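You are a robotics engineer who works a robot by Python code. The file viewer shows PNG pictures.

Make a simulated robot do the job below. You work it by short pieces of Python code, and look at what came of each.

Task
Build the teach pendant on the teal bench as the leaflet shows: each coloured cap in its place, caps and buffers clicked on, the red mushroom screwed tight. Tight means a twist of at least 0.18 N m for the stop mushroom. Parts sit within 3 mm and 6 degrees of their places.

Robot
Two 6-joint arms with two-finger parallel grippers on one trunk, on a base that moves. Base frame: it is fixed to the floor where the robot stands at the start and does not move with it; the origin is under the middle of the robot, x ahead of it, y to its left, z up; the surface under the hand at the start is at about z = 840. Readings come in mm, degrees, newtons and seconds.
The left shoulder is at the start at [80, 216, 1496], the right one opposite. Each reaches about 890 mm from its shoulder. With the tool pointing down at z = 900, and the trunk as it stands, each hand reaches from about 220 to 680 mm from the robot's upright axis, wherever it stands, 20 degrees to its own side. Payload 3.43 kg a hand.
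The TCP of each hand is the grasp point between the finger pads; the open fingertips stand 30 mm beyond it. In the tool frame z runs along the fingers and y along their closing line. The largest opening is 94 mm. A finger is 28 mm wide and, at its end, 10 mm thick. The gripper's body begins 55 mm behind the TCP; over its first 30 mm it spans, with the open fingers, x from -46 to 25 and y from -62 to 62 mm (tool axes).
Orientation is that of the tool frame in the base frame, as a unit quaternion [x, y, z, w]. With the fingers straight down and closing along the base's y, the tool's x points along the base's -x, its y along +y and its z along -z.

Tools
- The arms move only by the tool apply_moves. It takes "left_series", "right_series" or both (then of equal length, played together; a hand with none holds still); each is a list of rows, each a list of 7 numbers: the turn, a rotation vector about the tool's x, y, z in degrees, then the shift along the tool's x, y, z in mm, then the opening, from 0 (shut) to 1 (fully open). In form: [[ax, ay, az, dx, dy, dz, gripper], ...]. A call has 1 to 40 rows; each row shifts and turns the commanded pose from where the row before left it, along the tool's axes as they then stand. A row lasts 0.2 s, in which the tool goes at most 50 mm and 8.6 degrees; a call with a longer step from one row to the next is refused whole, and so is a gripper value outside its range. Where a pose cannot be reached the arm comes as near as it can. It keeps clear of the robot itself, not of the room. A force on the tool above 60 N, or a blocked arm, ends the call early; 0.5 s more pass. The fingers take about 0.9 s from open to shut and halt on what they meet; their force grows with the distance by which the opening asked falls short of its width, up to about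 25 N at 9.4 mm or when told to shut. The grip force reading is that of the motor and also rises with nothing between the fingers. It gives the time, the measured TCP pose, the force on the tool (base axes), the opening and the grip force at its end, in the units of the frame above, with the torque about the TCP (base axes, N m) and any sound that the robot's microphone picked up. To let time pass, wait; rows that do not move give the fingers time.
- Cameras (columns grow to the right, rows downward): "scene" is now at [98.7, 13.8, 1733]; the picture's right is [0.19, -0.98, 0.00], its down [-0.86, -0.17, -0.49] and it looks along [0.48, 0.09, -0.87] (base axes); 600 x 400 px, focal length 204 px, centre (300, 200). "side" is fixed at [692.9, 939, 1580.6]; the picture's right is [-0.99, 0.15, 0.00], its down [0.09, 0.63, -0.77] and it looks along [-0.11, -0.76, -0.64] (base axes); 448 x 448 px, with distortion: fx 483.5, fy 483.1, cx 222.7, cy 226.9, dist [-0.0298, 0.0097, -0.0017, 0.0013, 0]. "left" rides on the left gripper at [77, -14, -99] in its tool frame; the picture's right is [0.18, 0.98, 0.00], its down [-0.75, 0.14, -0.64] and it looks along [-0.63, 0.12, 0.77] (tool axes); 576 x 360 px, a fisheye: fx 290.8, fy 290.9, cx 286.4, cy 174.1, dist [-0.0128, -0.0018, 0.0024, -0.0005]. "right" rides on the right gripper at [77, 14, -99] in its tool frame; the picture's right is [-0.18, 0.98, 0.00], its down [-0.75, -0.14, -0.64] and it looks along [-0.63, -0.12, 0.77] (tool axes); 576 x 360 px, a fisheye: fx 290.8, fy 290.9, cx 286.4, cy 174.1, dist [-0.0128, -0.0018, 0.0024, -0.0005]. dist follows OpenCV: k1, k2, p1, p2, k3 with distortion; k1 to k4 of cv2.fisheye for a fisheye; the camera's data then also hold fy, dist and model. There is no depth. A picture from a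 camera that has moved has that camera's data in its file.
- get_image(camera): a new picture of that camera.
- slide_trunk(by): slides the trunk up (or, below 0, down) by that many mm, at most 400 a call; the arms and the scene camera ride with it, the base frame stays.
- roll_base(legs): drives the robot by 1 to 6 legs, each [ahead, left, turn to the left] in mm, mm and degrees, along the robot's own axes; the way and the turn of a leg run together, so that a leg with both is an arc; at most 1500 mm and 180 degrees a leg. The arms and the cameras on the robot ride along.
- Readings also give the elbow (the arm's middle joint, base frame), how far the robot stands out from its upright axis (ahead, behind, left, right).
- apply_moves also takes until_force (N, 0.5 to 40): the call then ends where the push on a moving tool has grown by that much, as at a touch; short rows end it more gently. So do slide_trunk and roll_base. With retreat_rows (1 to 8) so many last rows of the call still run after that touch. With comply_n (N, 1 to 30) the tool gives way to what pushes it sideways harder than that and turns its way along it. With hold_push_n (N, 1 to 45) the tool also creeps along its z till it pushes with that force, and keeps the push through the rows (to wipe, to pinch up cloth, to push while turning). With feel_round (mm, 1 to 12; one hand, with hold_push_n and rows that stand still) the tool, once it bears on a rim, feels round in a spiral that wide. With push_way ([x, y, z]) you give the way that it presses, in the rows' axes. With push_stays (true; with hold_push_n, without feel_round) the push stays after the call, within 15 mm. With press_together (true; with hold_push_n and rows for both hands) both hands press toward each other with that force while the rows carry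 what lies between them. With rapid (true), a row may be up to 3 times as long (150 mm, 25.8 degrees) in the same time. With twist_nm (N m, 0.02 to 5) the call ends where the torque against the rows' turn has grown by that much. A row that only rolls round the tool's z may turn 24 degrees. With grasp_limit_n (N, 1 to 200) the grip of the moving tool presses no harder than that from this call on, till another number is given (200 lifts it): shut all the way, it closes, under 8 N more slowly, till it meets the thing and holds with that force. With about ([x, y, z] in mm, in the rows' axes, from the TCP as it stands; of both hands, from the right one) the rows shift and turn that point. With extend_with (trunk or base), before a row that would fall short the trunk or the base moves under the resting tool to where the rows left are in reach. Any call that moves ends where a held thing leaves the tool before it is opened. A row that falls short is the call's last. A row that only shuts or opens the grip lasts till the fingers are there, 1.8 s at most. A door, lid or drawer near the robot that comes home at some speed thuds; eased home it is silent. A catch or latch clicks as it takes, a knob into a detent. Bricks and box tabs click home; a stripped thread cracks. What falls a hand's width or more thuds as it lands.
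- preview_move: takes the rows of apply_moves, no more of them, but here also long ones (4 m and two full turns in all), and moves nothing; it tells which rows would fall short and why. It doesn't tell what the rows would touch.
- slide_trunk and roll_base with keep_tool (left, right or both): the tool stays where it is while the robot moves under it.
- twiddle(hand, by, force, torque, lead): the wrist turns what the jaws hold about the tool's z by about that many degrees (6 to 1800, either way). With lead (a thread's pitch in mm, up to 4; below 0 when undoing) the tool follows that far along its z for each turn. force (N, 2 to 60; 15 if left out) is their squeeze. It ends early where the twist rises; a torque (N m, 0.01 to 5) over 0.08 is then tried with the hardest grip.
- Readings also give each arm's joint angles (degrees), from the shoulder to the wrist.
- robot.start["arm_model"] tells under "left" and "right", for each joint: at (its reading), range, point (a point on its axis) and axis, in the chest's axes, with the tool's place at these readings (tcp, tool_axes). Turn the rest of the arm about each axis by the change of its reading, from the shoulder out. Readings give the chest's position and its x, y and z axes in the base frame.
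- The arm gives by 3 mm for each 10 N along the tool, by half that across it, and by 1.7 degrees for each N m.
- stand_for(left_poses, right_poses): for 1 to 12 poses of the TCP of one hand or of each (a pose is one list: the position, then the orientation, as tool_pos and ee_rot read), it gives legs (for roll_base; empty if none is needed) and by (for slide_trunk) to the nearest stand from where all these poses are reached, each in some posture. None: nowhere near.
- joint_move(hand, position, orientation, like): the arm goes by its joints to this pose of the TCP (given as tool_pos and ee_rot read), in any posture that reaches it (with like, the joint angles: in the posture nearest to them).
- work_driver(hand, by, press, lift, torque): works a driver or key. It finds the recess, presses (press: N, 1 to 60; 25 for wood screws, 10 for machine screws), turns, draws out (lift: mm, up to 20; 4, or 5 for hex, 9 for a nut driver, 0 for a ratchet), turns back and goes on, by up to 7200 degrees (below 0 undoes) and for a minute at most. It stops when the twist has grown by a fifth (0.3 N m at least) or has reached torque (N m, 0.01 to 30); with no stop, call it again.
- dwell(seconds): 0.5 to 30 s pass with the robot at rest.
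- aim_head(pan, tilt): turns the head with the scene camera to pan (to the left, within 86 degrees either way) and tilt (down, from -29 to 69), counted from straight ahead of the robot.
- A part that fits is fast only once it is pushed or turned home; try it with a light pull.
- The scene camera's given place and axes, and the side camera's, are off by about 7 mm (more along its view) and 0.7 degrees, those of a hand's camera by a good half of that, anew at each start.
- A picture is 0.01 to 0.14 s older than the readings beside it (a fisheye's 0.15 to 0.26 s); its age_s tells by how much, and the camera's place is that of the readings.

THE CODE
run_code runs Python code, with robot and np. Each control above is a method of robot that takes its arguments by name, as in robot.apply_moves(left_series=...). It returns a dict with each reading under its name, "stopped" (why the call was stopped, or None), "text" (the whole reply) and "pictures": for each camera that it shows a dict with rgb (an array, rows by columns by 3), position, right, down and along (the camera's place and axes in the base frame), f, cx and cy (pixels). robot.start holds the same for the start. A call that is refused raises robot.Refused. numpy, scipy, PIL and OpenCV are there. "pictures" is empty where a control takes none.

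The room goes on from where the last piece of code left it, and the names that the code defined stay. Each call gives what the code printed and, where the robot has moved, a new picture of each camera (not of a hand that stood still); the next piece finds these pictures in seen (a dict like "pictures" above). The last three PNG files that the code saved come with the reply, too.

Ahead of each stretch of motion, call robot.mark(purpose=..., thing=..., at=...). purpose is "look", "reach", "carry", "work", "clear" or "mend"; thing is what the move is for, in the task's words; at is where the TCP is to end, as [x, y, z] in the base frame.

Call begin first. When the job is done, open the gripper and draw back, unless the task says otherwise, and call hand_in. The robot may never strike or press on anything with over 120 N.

Request:
begin()

```text
The code runs in /workdir/runs/start0.
time_s: 0.0
left_tool_pos: [491.2, 426.7, 1062.9]
left_ee_rot: [0.0, 1.0, 0.0, 0.0]
left_contact_force: [0.0, -0.6, -0.2]
left_wrist_torque: [0.0, -0.02, -0.04]
left_grip_width: 94.0
left_grip_force: 0.0
left_joint angles: [27.2, 19.9, 0.0, 95.2, 0.0, -115.1, -27.2]
left_elbow: [221.9, 287.3, 1166.0]
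right_tool_pos: [530.5, -37.8, 1063.8]
right_ee_rot: [0.0, 1.0, 0.0, 0.0]
right_contact_force: [0.1, -0.6, -0.6]
right_wrist_torque: [-0.01, 0.02, 0.0]
right_grip_width: 94.0
right_grip_force: 0.0
right_joint angles: [-21.5, 23.3, 0.0, 89.9, 0.0, -113.2, 21.5]
right_elbow: [243.5, -152.2, 1175.5]
trunk travel left (down, up): [-827.0, 13.0]
robot x, y, heading: [1.9, 0.7, 0.2]
stands out: [581.0, 332.0, 489.0, 306.0]
chest position: [0.1, 0.5, 1494.9]
chest axes: [[1.0, 0.0, -0.0002], [0.0, 1.0, -0.0001], [0.0002, 0.0001, 1.0]]
head pan, tilt: [11.2, 60.8]
at 0 s; pictures: scene, right, left, side
```

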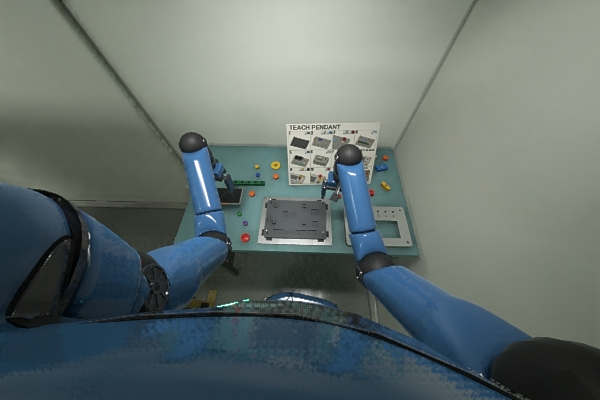

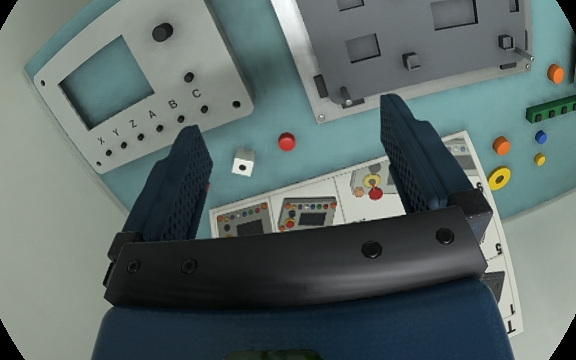

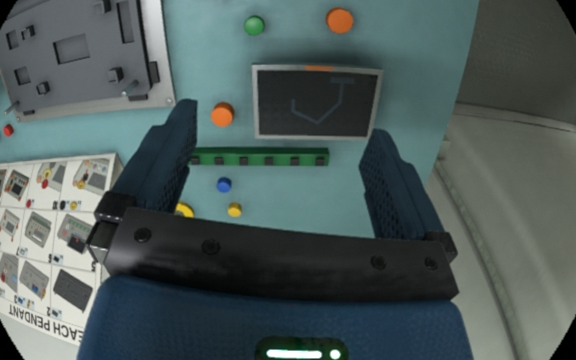

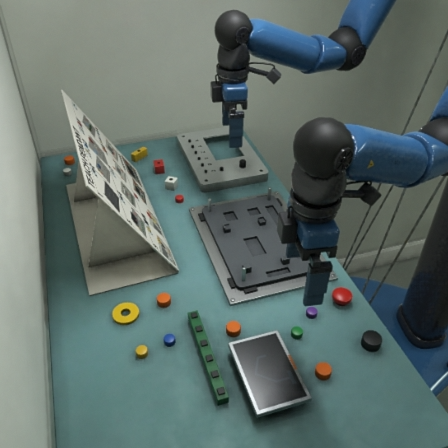

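```python
import cv2, json, os
from PIL import Image
print(robot.start.keys())
for k,v in robot.start['pictures'].items():
    print(k,{a:(b if a!='rgb' else b.shape) for a,b in v.items()})
print(robot.start['arm_model'])
def up(rgb,box=None,s=4,name='a.png'):
    if box is not None:
        x0,y0,x1,y1=box; rgb=rgb[y0:y1,x0:x1]
    im=cv2.resize(np.ascontiguousarray(rgb),None,fx=s,fy=s,interpolation=cv2.INTER_CUBIC)
    Image.fromarray(im).save(name)
P=robot.start['pictures']
up(P['scene']['rgb'],(160,110,440,270),5,'a.png')
up(P['side']['rgb'],None,3,'b.png')
up(P['left']['rgb'][::-1,::-1],None,2.5,'c.png')
print([m for m in dir(robot) if not m.startswith('_')])
```

```text
dict_keys(['stopped', 'text', 'time_s', 'left_tool_pos', 'left_ee_rot', 'left_contact_force', 'left_wrist_torque', 'left_grip_width', 'left_grip_force', 'left_joint angles', 'left_elbow', 'right_tool_pos', 'right_ee_rot', 'right_contact_force', 'right_wrist_torque', 'right_grip_width', 'right_grip_force', 'right_joint angles', 'right_elbow', 'trunk travel left (down, up)', 'robot x, y, heading', 'stands out', 'chest position', 'chest axes', 'head pan, tilt', 'pictures', 'arm_model'])
scene {'position': array([  98.7,   13.8, 1733. ]), 'right': array([ 0.1946, -0.9809,  0.    ]), 'down': array([-0.8567, -0.17  , -0.4871]), 'along': array([ 0.4778,  0.0947, -0.8734]), 'f': 204.4, 'cx': 300.0, 'cy': 200.0, 'age_s': 0.051, 'rgb': (400, 600, 3)}
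right {'position': array([ 453.3,  -23.4, 1162.4]), 'right': array([0.1834, 0.983 , 0.0014]), 'down': array([ 0.7536, -0.1416,  0.6419]), 'along': array([ 0.6312, -0.1166, -0.7668]), 'f': 290.8, 'cx': 286.4, 'cy': 174.1, 'fy': 290.9, 'dist': array([-0.0128, -0.0018,  0.0024, -0.0005]), 'model': 'fisheye', 'age_s': 0.209, 'rgb': (360, 576, 3)}
left {'position': array([ 411.2,  411.9, 1162.2]), 'right': array([-0.1828,  0.9831,  0.001 ]), 'down': array([0.7537, 0.1395, 0.6422]), 'along': array([ 0.6312,  0.1181, -0.7665]), 'f': 290.8, 'cx': 286.4, 'cy': 174.1, 'fy': 290.9, 'dist': array([-0.0128, -0.0018,  0.0024, -0.0005]), 'model': 'fisheye', 'age_s': 0.204, 'rgb': (360, 576, 3)}
side {'position': array([ 692.9,  939. , 1580.6]), 'right': array([-0.989 ,  0.1479,  0.    ]), 'down': array([ 0.0943,  0.6305, -0.7704]), 'along': array([-0.1139, -0.762 , -0.6375]), 'f': 483.5, 'cx': 222.7, 'cy': 226.9, 'fy': 483.1, 'dist': array([-0.0298,  0.0097, -0.0017,  0.0013,  0.    ]), 'model': 'radial', 'age_s': 0.032, 'rgb': (448, 448, 3)}
{'left': {'at': [27.23, 19.92, 0.0, 95.17, 0.0, -115.09, -27.24], 'range': [[-107.0, 107.0], [-66.0, 124.0], [0.0, 0.0], [2.0, 147.0], [-164.0, 164.0], [-115.0, 115.0], [-172.0, 172.0]], 'point': [[79.6, 215.5, 102.1], [79.6, 215.5, 0.2], [112.6, 232.5, -102.0], [220.5, 288.0, -327.9], [316.2, 337.3, -318.3], [490.1, 426.7, -226.6], [490.1, 426.8, -296.6]], 'axis': [[-0.0002, -0.0001, 1.0], [0.4576, -0.8892, 0.0], [0.0, 0.0, 0.0], [0.4576, -0.8892, 0.0], [-0.8051, -0.4144, -0.4243], [0.4576, -0.8891, 0.0], [-0.0002, -0.0001, 1.0]], 'slides': [False, False, False, False, False, False, False], 'tcp': [490.1, 426.8, -431.6], 'tool_axes': [[-1.0, 0.0, -0.0002], [0.0, 1.0, 0.0001], [0.0002, 0.0001, -1.0]]}, 'right': {'at': [-21.48, 23.31, 0.0, 89.91, 0.0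, -113.22, 21.48], 'range': [[-107.0, 107.0], [-66.0, 124.0], [0.0, 0.0], [2.0, 147.0], [-164.0, 164.0], [-115.0, 115.0], [-172.0, 172.0]], 'point': [[79.6, -215.8, 102.1], [79.6, -215.8, 0.2], [119.7, -200.0, -99.6], [244.8, -150.8, -318.0], [345.3, -111.2, -311.9], [529.9, -38.5, -226.7], [529.9, -38.5, -296.7]], 'axis': [[0.0002, 0.0001, -1.0], [0.3662, -0.9305, 0.0], [0.0, 0.0, 0.0], [0.3662, -0.9305, 0.0], [0.855, 0.3365, 0.3945], [0.3662, -0.9305, 0.0001], [0.0003, 0.0, -1.0]], 'slides': [False, False, False, False, False, False, False], 'tcp': [530.0, -38.5, -431.7], 'tool_axes': [[-1.0, 0.0, -0.0003], [0.0, 1.0, 0.0], [0.0003, 0.0, -1.0]]}}
['Refused', 'start']
at 0 s; pictures: a.png, b.png, c.png
```

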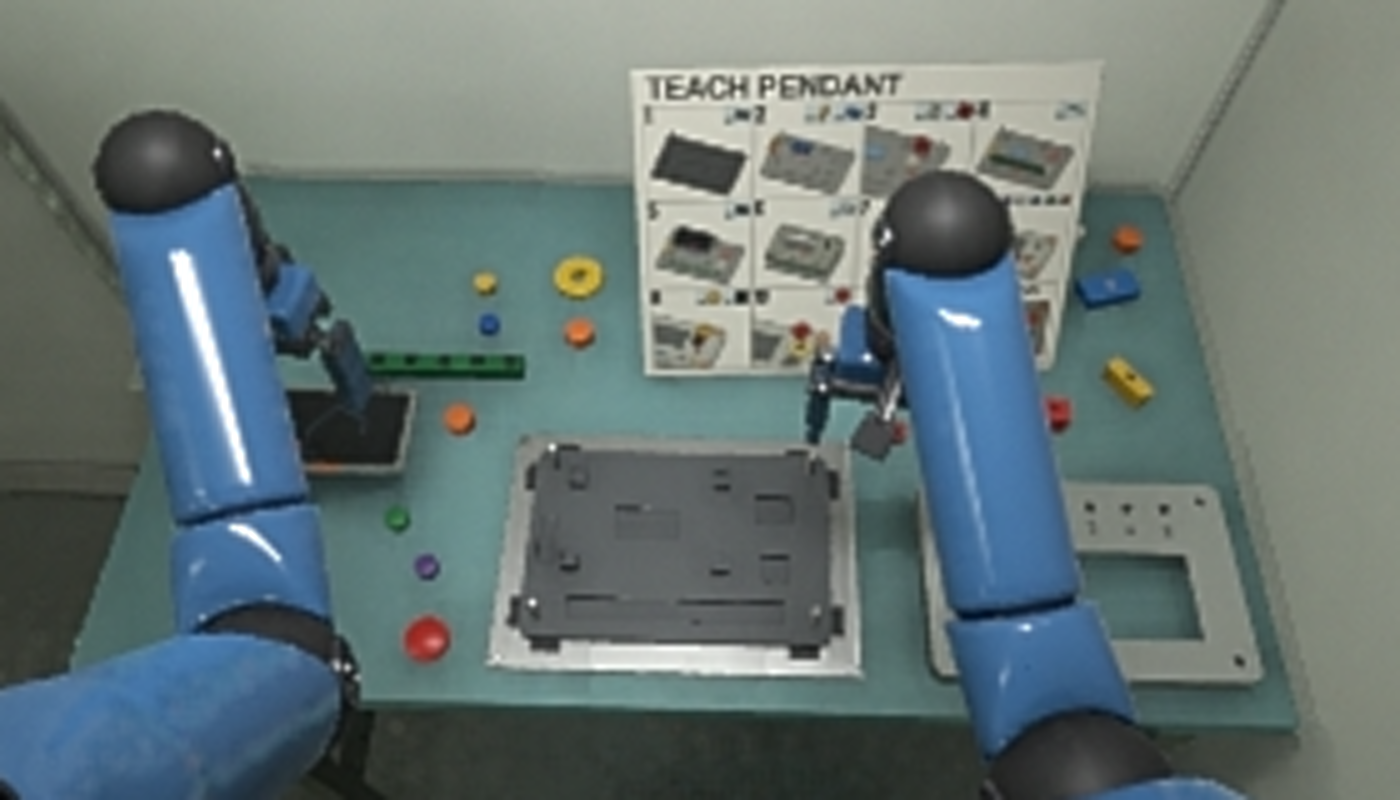

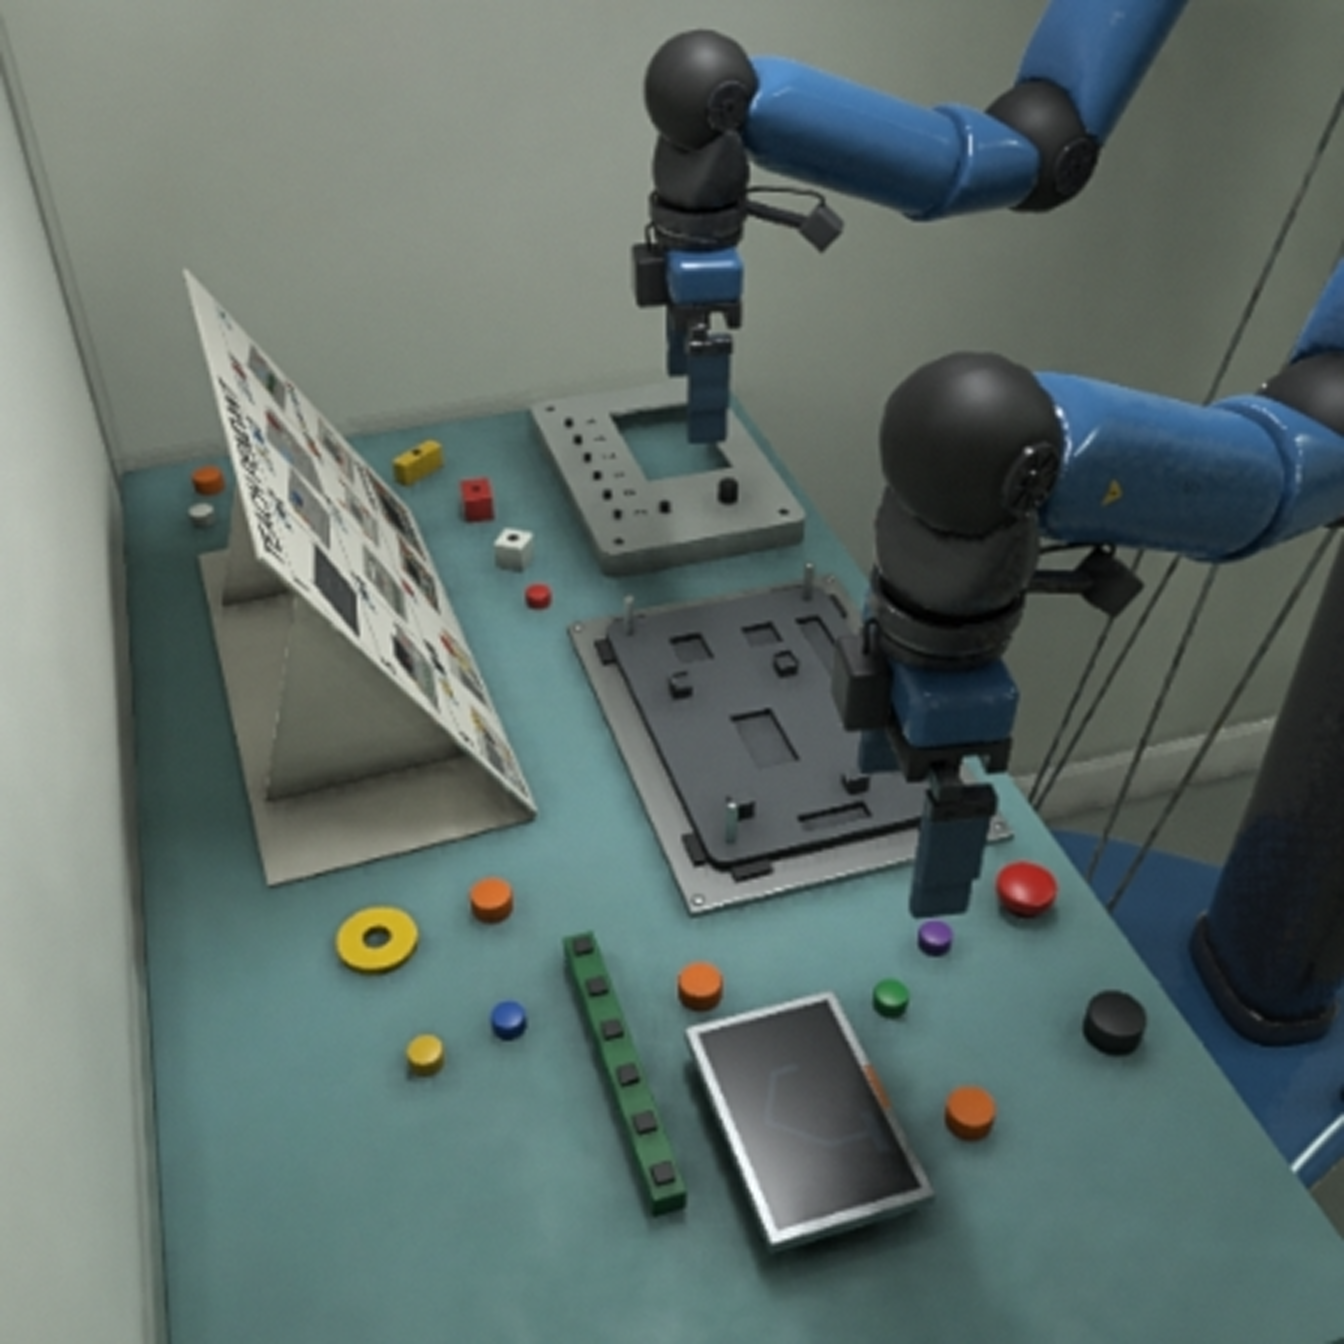

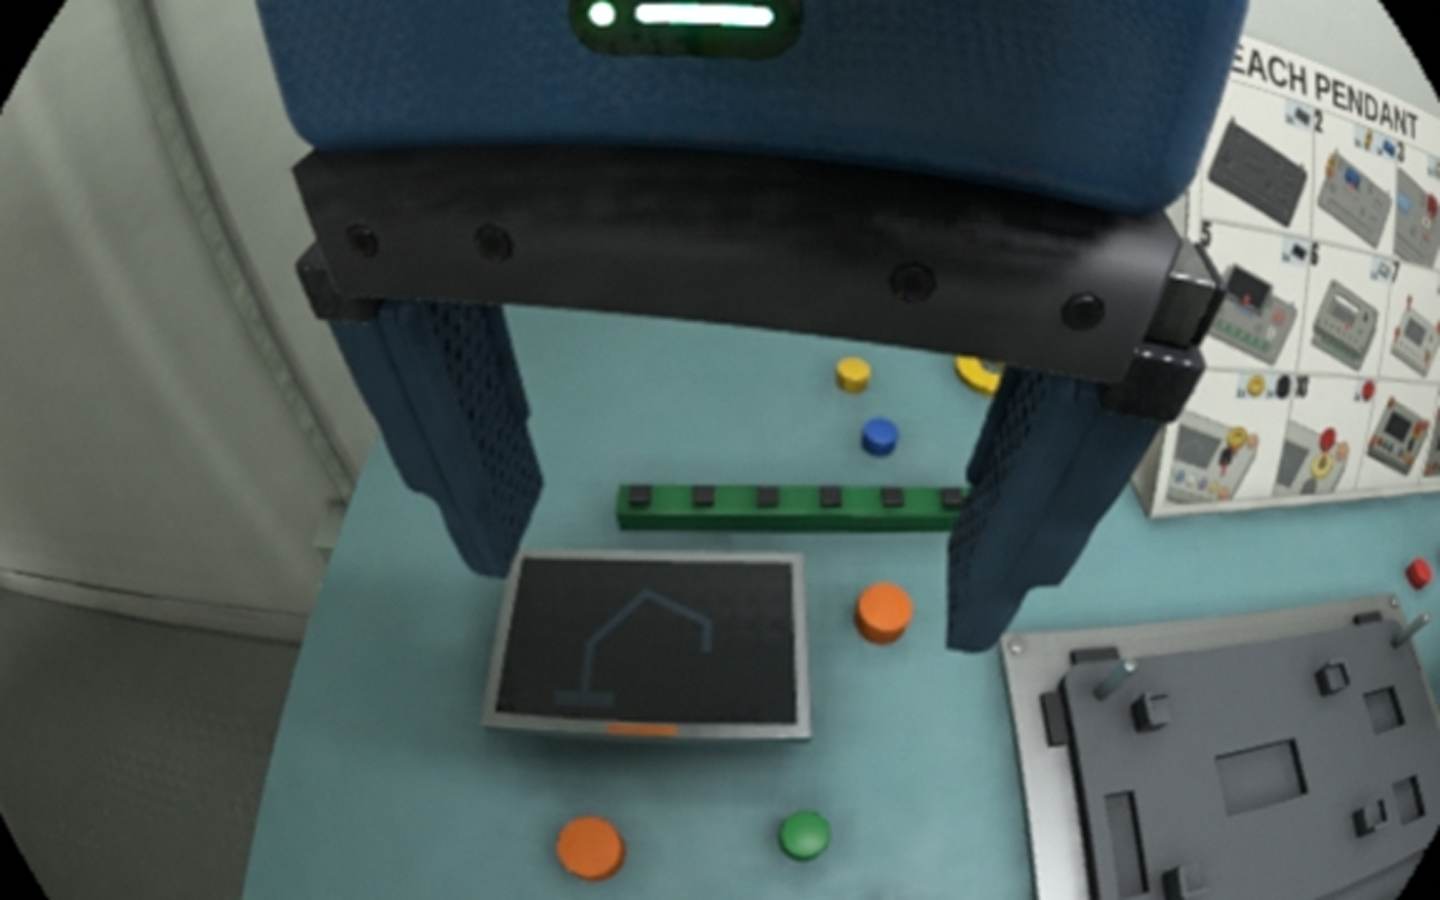

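```python
from scipy.spatial.transform import Rotation as Rot
from scipy.optimize import least_squares
def camR(c): return np.array([c['right'],c['down'],c['along']],float)
def proj(c,X):
    X=np.asarray(X,float); sh=X.shape[:-1]
    p=(X.reshape(-1,3)-c['position'])@camR(c).T
    fx=c['f']; fy=c.get('fy',fx); m=c.get('model')
    if m=='fisheye':
        r=np.hypot(p[:,0],p[:,1])+1e-12; th=np.arctan2(r,p[:,2]); k=c['dist']
        td=th*(1+k[0]*th**2+k[1]*th**4+k[2]*th**6+k[3]*th**8)
        x=p[:,0]/r*td; y=p[:,1]/r*td
    else:
        x=p[:,0]/p[:,2]; y=p[:,1]/p[:,2]
        if m=='radial':
            k1,k2,p1,p2,k3=c['dist']; r2=x*x+y*y; d=1+k1*r2+k2*r2**2+k3*r2**3
            x,y=x*d+2*p1*x*y+p2*(r2+2*x*x), y*d+p1*(r2+2*y*y)+2*p2*x*y
    return np.stack([fx*x+c['cx'],fy*y+c['cy']],-1).reshape(sh+(2,))
def ray(c,uv):
    uv=np.asarray(uv,float); sh=uv.shape[:-1]; uv=uv.reshape(-1,2)
    fx=c['f']; fy=c.get('fy',fx); m=c.get('model')
    x=(uv[:,0]-c['cx'])/fx; y=(uv[:,1]-c['cy'])/fy
    if m=='fisheye':
        td=np.hypot(x,y)+1e-12; th=td.copy(); k=c['dist']
        for _ in range(20): th=td/(1+k[0]*th**2+k[1]*th**4+k[2]*th**6+k[3]*th**8)
        d=np.stack([x/td*np.sin(th),y/td*np.sin(th),np.cos(th)],-1)
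    else:
        if m=='radial':
            k1,k2,p1,p2,k3=c['dist']; x0,y0=x.copy(),y.copy()
            for _ in range(20):
                r2=x*x+y*y; dd=1+k1*r2+k2*r2**2+k3*r2**3
                x,y=(x0-2*p1*x*y-p2*(r2+2*x*x))/dd,(y0-p1*(r2+2*y*y)-2*p2*x*y)/dd
        d=np.stack([x,y,np.ones_like(x)],-1); d/=np.linalg.norm(d,axis=1,keepdims=True)
    return (d@camR(c)).reshape(sh+(3,))
def onz(c,uv,z):
    d=ray(c,uv); t=(z-c['position'][2])/d[...,2]
    return c['position']+d*t[...,None]
def tri(obs):
    A=np.zeros((3,3)); b=np.zeros(3)
    for c,uv in obs:
        d=ray(c,uv); M=np.eye(3)-np.outer(d,d); A+=M; b+=M@c['position']
    X=np.linalg.solve(A,b)
    return X,[np.round(proj(c,X)-uv,1) for c,uv in obs]
def avg(cam,n=8):
    ps=[robot.get_image(camera=cam)['pictures'][cam] for _ in range(n)]
    c=dict(ps[-1]); c['rgb']=np.clip(np.mean([p['rgb'].astype(float) for p in ps],0),0,255).round().astype(np.uint8)
    return c
def ortho(c,xr,yr,z,s=3,grid=50,gamma=1):
    xs=np.arange(xr[1],xr[0],-1/s); ys=np.arange(yr[1],yr[0],-1/s)
    Y,X=np.meshgrid(ys,xs); uv=proj(c,np.stack([X,Y,np.full_like(X,z)],-1)).astype(np.float32)
    im=cv2.remap(c['rgb'],uv[...,0],uv[...,1],cv2.INTER_CUBIC)
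    if gamma!=1: im=(255*(im/255.)**gamma).astype(np.uint8)
    if grid:
        for x in np.arange(np.ceil(xr[0]/grid)*grid,xr[1],grid):
            r=int(round((xr[1]-x)*s)); cv2.line(im,(0,r),(12,r),(255,255,0),1); cv2.putText(im,str(int(x)),(14,r+4),0,0.45,(255,255,0),1)
            for y in np.arange(np.ceil(yr[0]/grid)*grid,yr[1],grid):
                q=int(round((yr[1]-y)*s)); cv2.drawMarker(im,(q,r),(255,255,0),cv2.MARKER_CROSS,5,1)
        for y in np.arange(np.ceil(yr[0]/grid)*grid,yr[1],grid):
            q=int(round((yr[1]-y)*s)); cv2.line(im,(q,0),(q,12),(255,255,0),1); cv2.putText(im,str(int(y)),(q-12,26),0,0.45,(255,255,0),1)
    return im
def sv(im,n): Image.fromarray(im).save(n)
S0={k:avg(k,8) for k in ['scene','side','left','right']}
print(robot.get_image(camera='scene')['text'])
sv(ortho(S0['scene'],(280,880),(-400,660),840,1.4),'a.png')
sv(ortho(S0['side'],(280,880),(-400,660),840,1.4),'b.png')
up(S0['right']['rgb'][::-1,::-1],None,2.5,'c.png')
```

```text
taken
at 0 s; pictures: a.png, b.png, c.png
```

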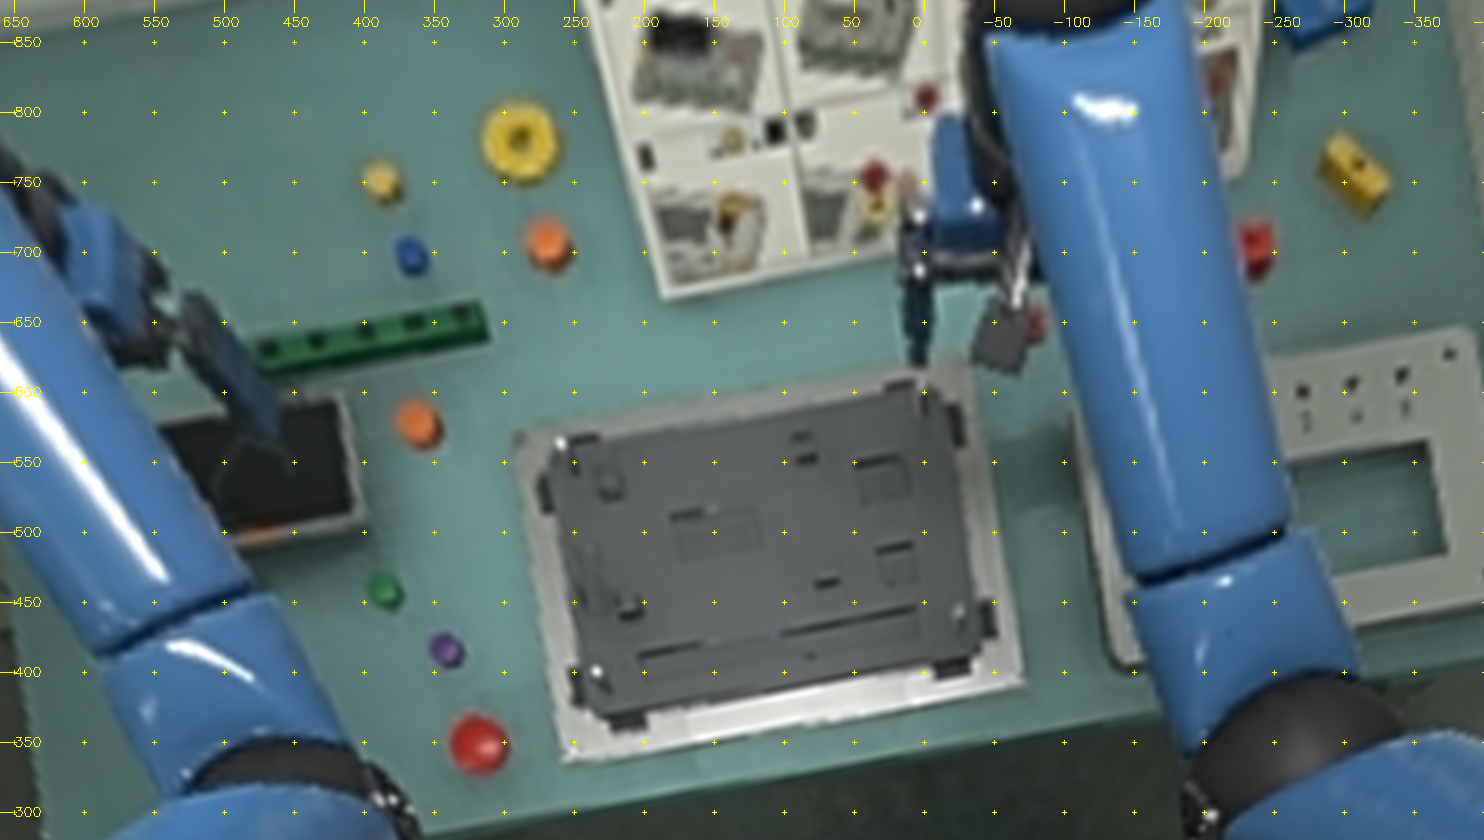

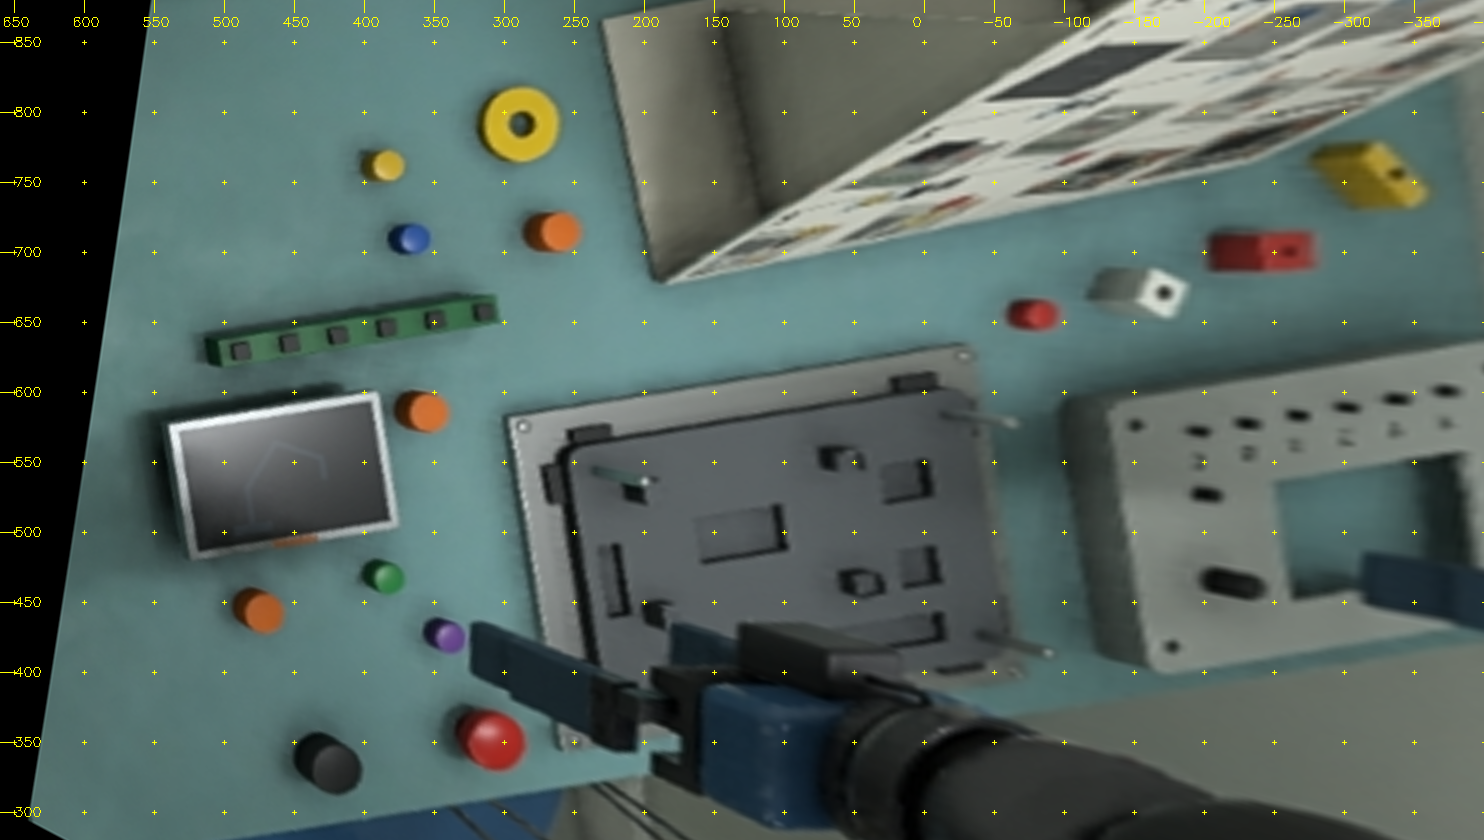

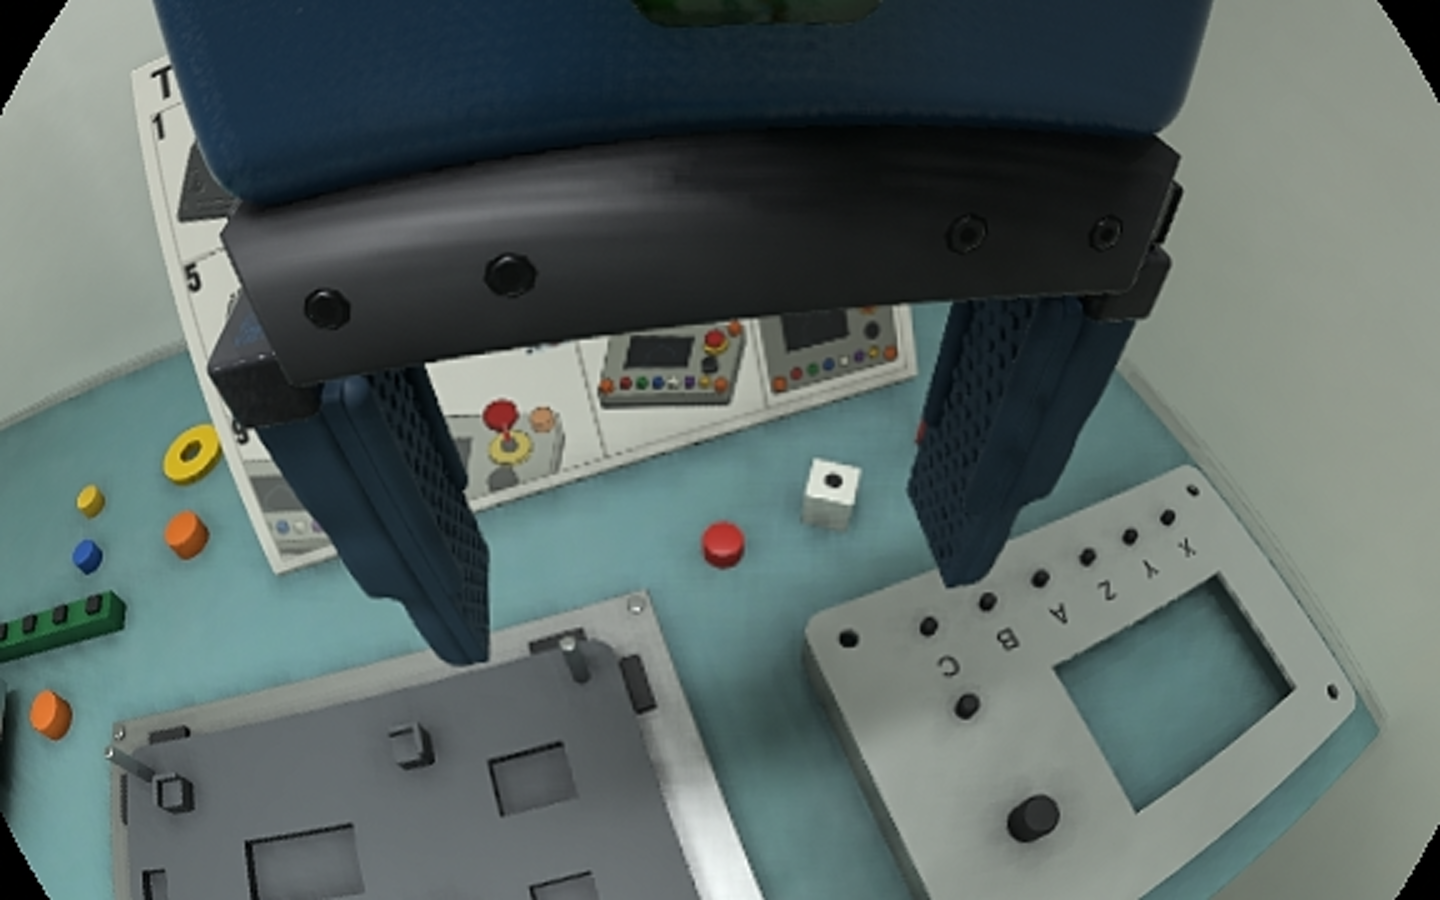

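```python
def U(p,s,off=(0,0)): return np.array([(p[0]+0.5)/s-0.5+off[0],(p[1]+0.5)/s-0.5+off[1]])
def UF(p,s=2.5): q=U(p,s); return np.array([575-q[0],359-q[1]])
sc,sd,lc,rc=[S0[k] for k in ['scene','side','left','right']]
BL=tri([(sc,U((645,376),5,(160,110))),(sd,U((535,815),3)),(lc,UF((1152,517))),(rc,UF((279,573)))]);print(BL)
TL=tri([(sc,U((630,69),5,(160,110))),(sd,U((259,558),3)),(rc,UF((132,72)))]);print(TL)
TR=tri([(sc,U((1102,61),5,(160,110))),(sd,U((185,270),3))]);print(TR)
BR=tri([(sc,U((1052,370),5,(160,110))),(rc,UF((917,375)))]);print(BR)
# hand-camera triangulations
print('jig screw FL',tri([(lc,UF((1017,647))),(rc,UF((119,733)))]))
print('jig screw FR',tri([(lc,UF((1394,602))),(rc,UF((636,604)))]))
print('pin FL top',tri([(lc,UF((1129,667))),(rc,UF((111,754)))]))
print('pin FR top',tri([(lc,UF((1425,619))),(rc,UF((568,646)))]))
def plane_img(c,O,ex,ey,W,H,s):
    u,v=np.meshgrid(np.arange(0,W,1/s),np.arange(0,H,1/s))
    X=O+u[...,None]*ex+v[...,None]*ey; uv=proj(c,X).astype(np.float32)
    return cv2.remap(c['rgb'],uv[...,0],uv[...,1],cv2.INTER_LANCZOS4)
ex=(TR[0]-TL[0]); W=np.linalg.norm(ex); ex/=W; ey=BL[0]-TL[0]; H=np.linalg.norm(ey); ey/=H
print(W,H,ex,ey)
LF=(TL[0]-10*ex-10*ey,ex,ey,W+20,H+20)
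sv(plane_img(lc,*LF,3.2),'a.png'); sv(plane_img(sc,*LF,3.2),'b.png'); sv(plane_img(rc,*LF,3.2),'c.png')
```

```text
(array([676.58863373, 192.0521648 , 841.36794373]), [array([-0.5, -2.2]), array([1. , 0.5]), array([-1.3, -2.4]), array([-2.7, -3.3])])
(array([ 822.01424747,  223.51566343, 1102.82018198]), [array([-0.1, -1.1]), array([1.9, 0.3]), array([-1.3, -1.4])])
(array([ 910.6690715 , -192.96182144, 1102.17311863]), [array([ 0.2, -0.3]), array([0.4, 0.6])])
(array([ 786.70785384, -233.60513039,  811.09341829]), [array([-0.7, -1.7]), array([-3.6, -4.2])])
jig screw FL (array([578.26104874, 295.18394595, 850.95486383]), [array([-0. ,  0.5]), array([-0.1, -0.4])])
jig screw FR (array([632.16221795, -12.67669539, 846.74069239]), [array([ 0. , -0.3]), array([0.1, 0.4])])
pin FL top (array([550.34235382, 255.73899186, 893.25110723]), [array([0. , 0.2]), array([-0. , -0.2])])
pin FR top (array([591.65748524,  16.60304916, 890.27357787]), [array([ 0. , -0.1]), array([0.1, 0.1])])
425.80933752047275 300.8252545306088 [ 0.2082031  -0.97808443 -0.00151961] [-0.48342222 -0.10459062 -0.86911665]
at 0 s; pictures: a.png, b.png, c.png
```

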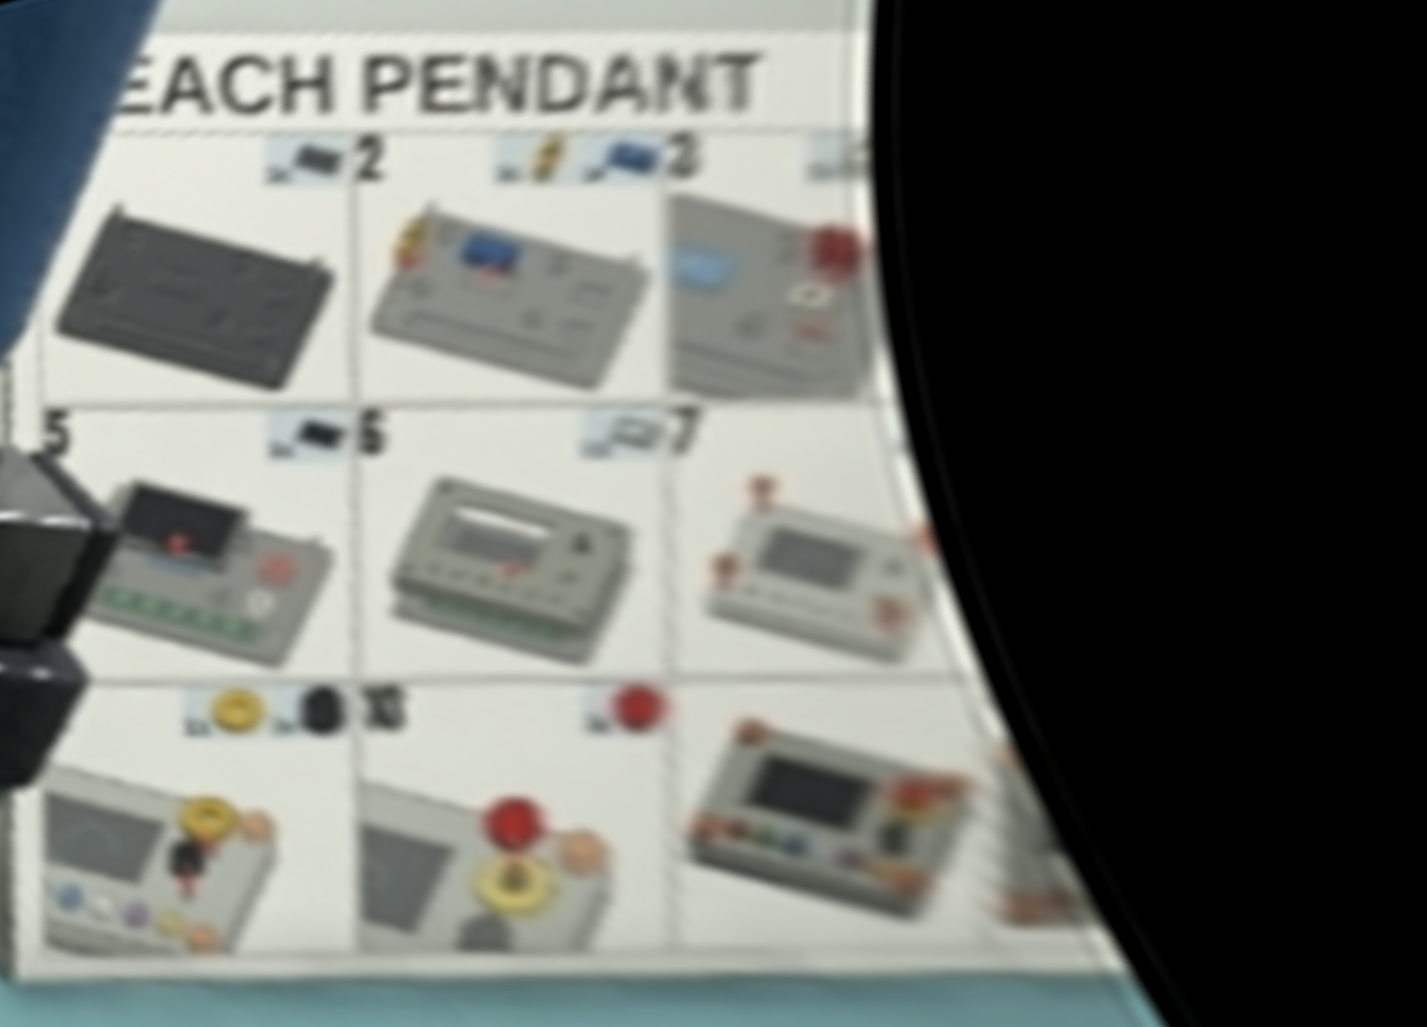

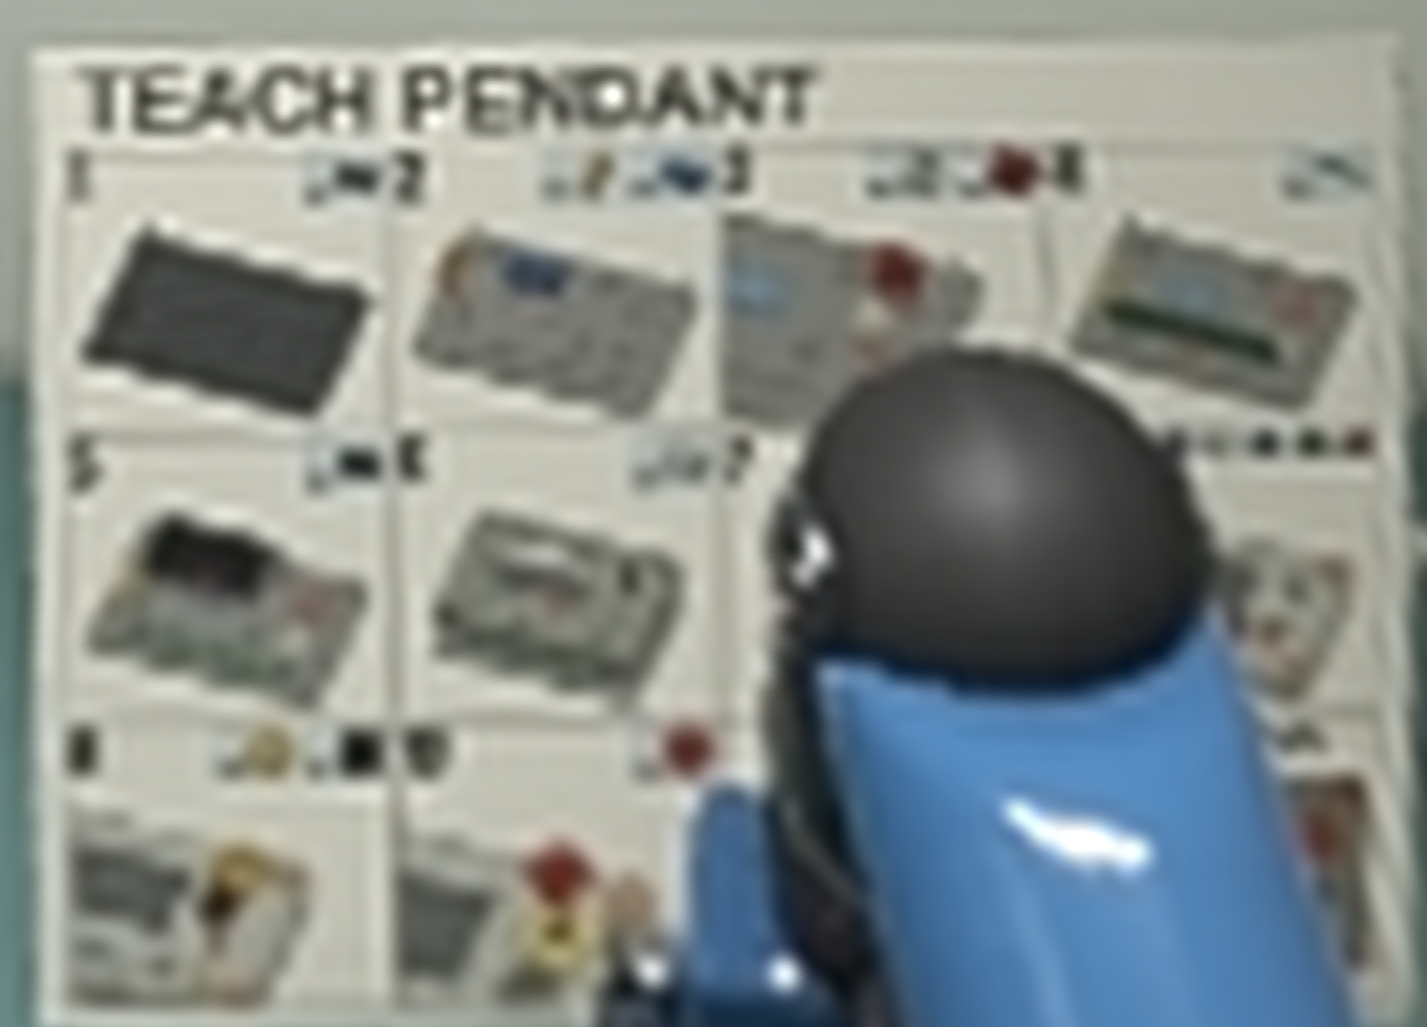

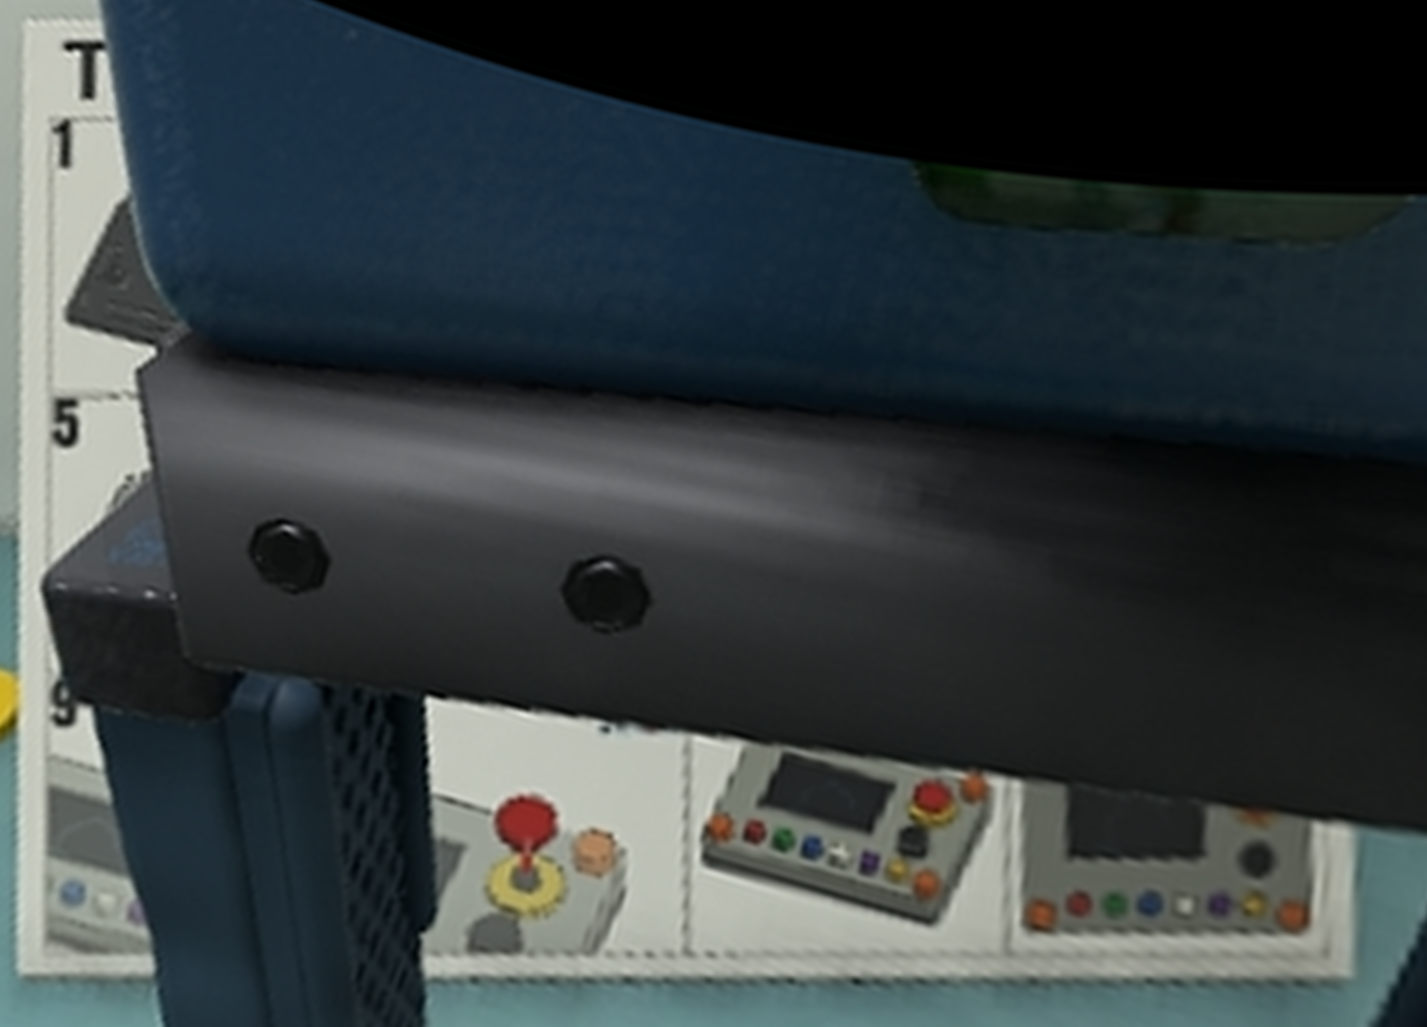

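```python
for k in ['left','right','scene']:
    print(k,robot.start['pictures'][k]['position'],S0[k]['position'],S0[k]['along'],robot.get_image(camera=k)['pictures'][k]['position'])
print(robot.start['left_ee_rot'],robot.start['left_tool_pos'])
g=(255*(sc['rgb']/255.)**0.55).astype(np.uint8)
up(g,(150,220,450,340),5,'a.png')
up(sd['rgb'],(40,120,290,215),6,'b.png')
up(sd['rgb'],(180,180,350,310),8,'c.png')
print(robot.preview_move(right_series=[[0,0,0,-220,-270,180,1]])['text'])
print(robot.stand_for(right_poses=[[750,-310,885,0,1,0,0],[865,-285,885,0,1,0,0],[930,-320,880,0,1,0,0],[470,220,900,0,1,0,0]])['text'])
```

```text
left [ 411.2  411.9 1162.2] [ 411.2  411.9 1162.2] [ 0.6312  0.1181 -0.7665] [ 411.2  411.9 1162.2]
right [ 453.3  -23.4 1162.4] [ 453.3  -23.4 1162.4] [ 0.6312 -0.1166 -0.7668] [ 453.3  -23.4 1162.4]
scene [  98.7   13.8 1733. ] [  98.7   13.8 1733. ] [ 0.4778  0.0947 -0.8734] [  98.7   13.8 1733. ]
[0.0, 1.0, 0.0, 0.0] [491.2, 426.7, 1062.9]
right hand would fall short: row 1 (row 1: the arm is stretched; short by 139.0 mm and 0.0 degrees; the last pose is in reach with the trunk moved by -300.0 mm; with extend_with the robot looks for a place from which the rows are in reach)
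legs: [[225.0, -75.0, 0.0], [0.0, 0.0, 30.0]]
by: -100.0
at 0 s; pictures: scene, side, a.png, b.png, c.png
```

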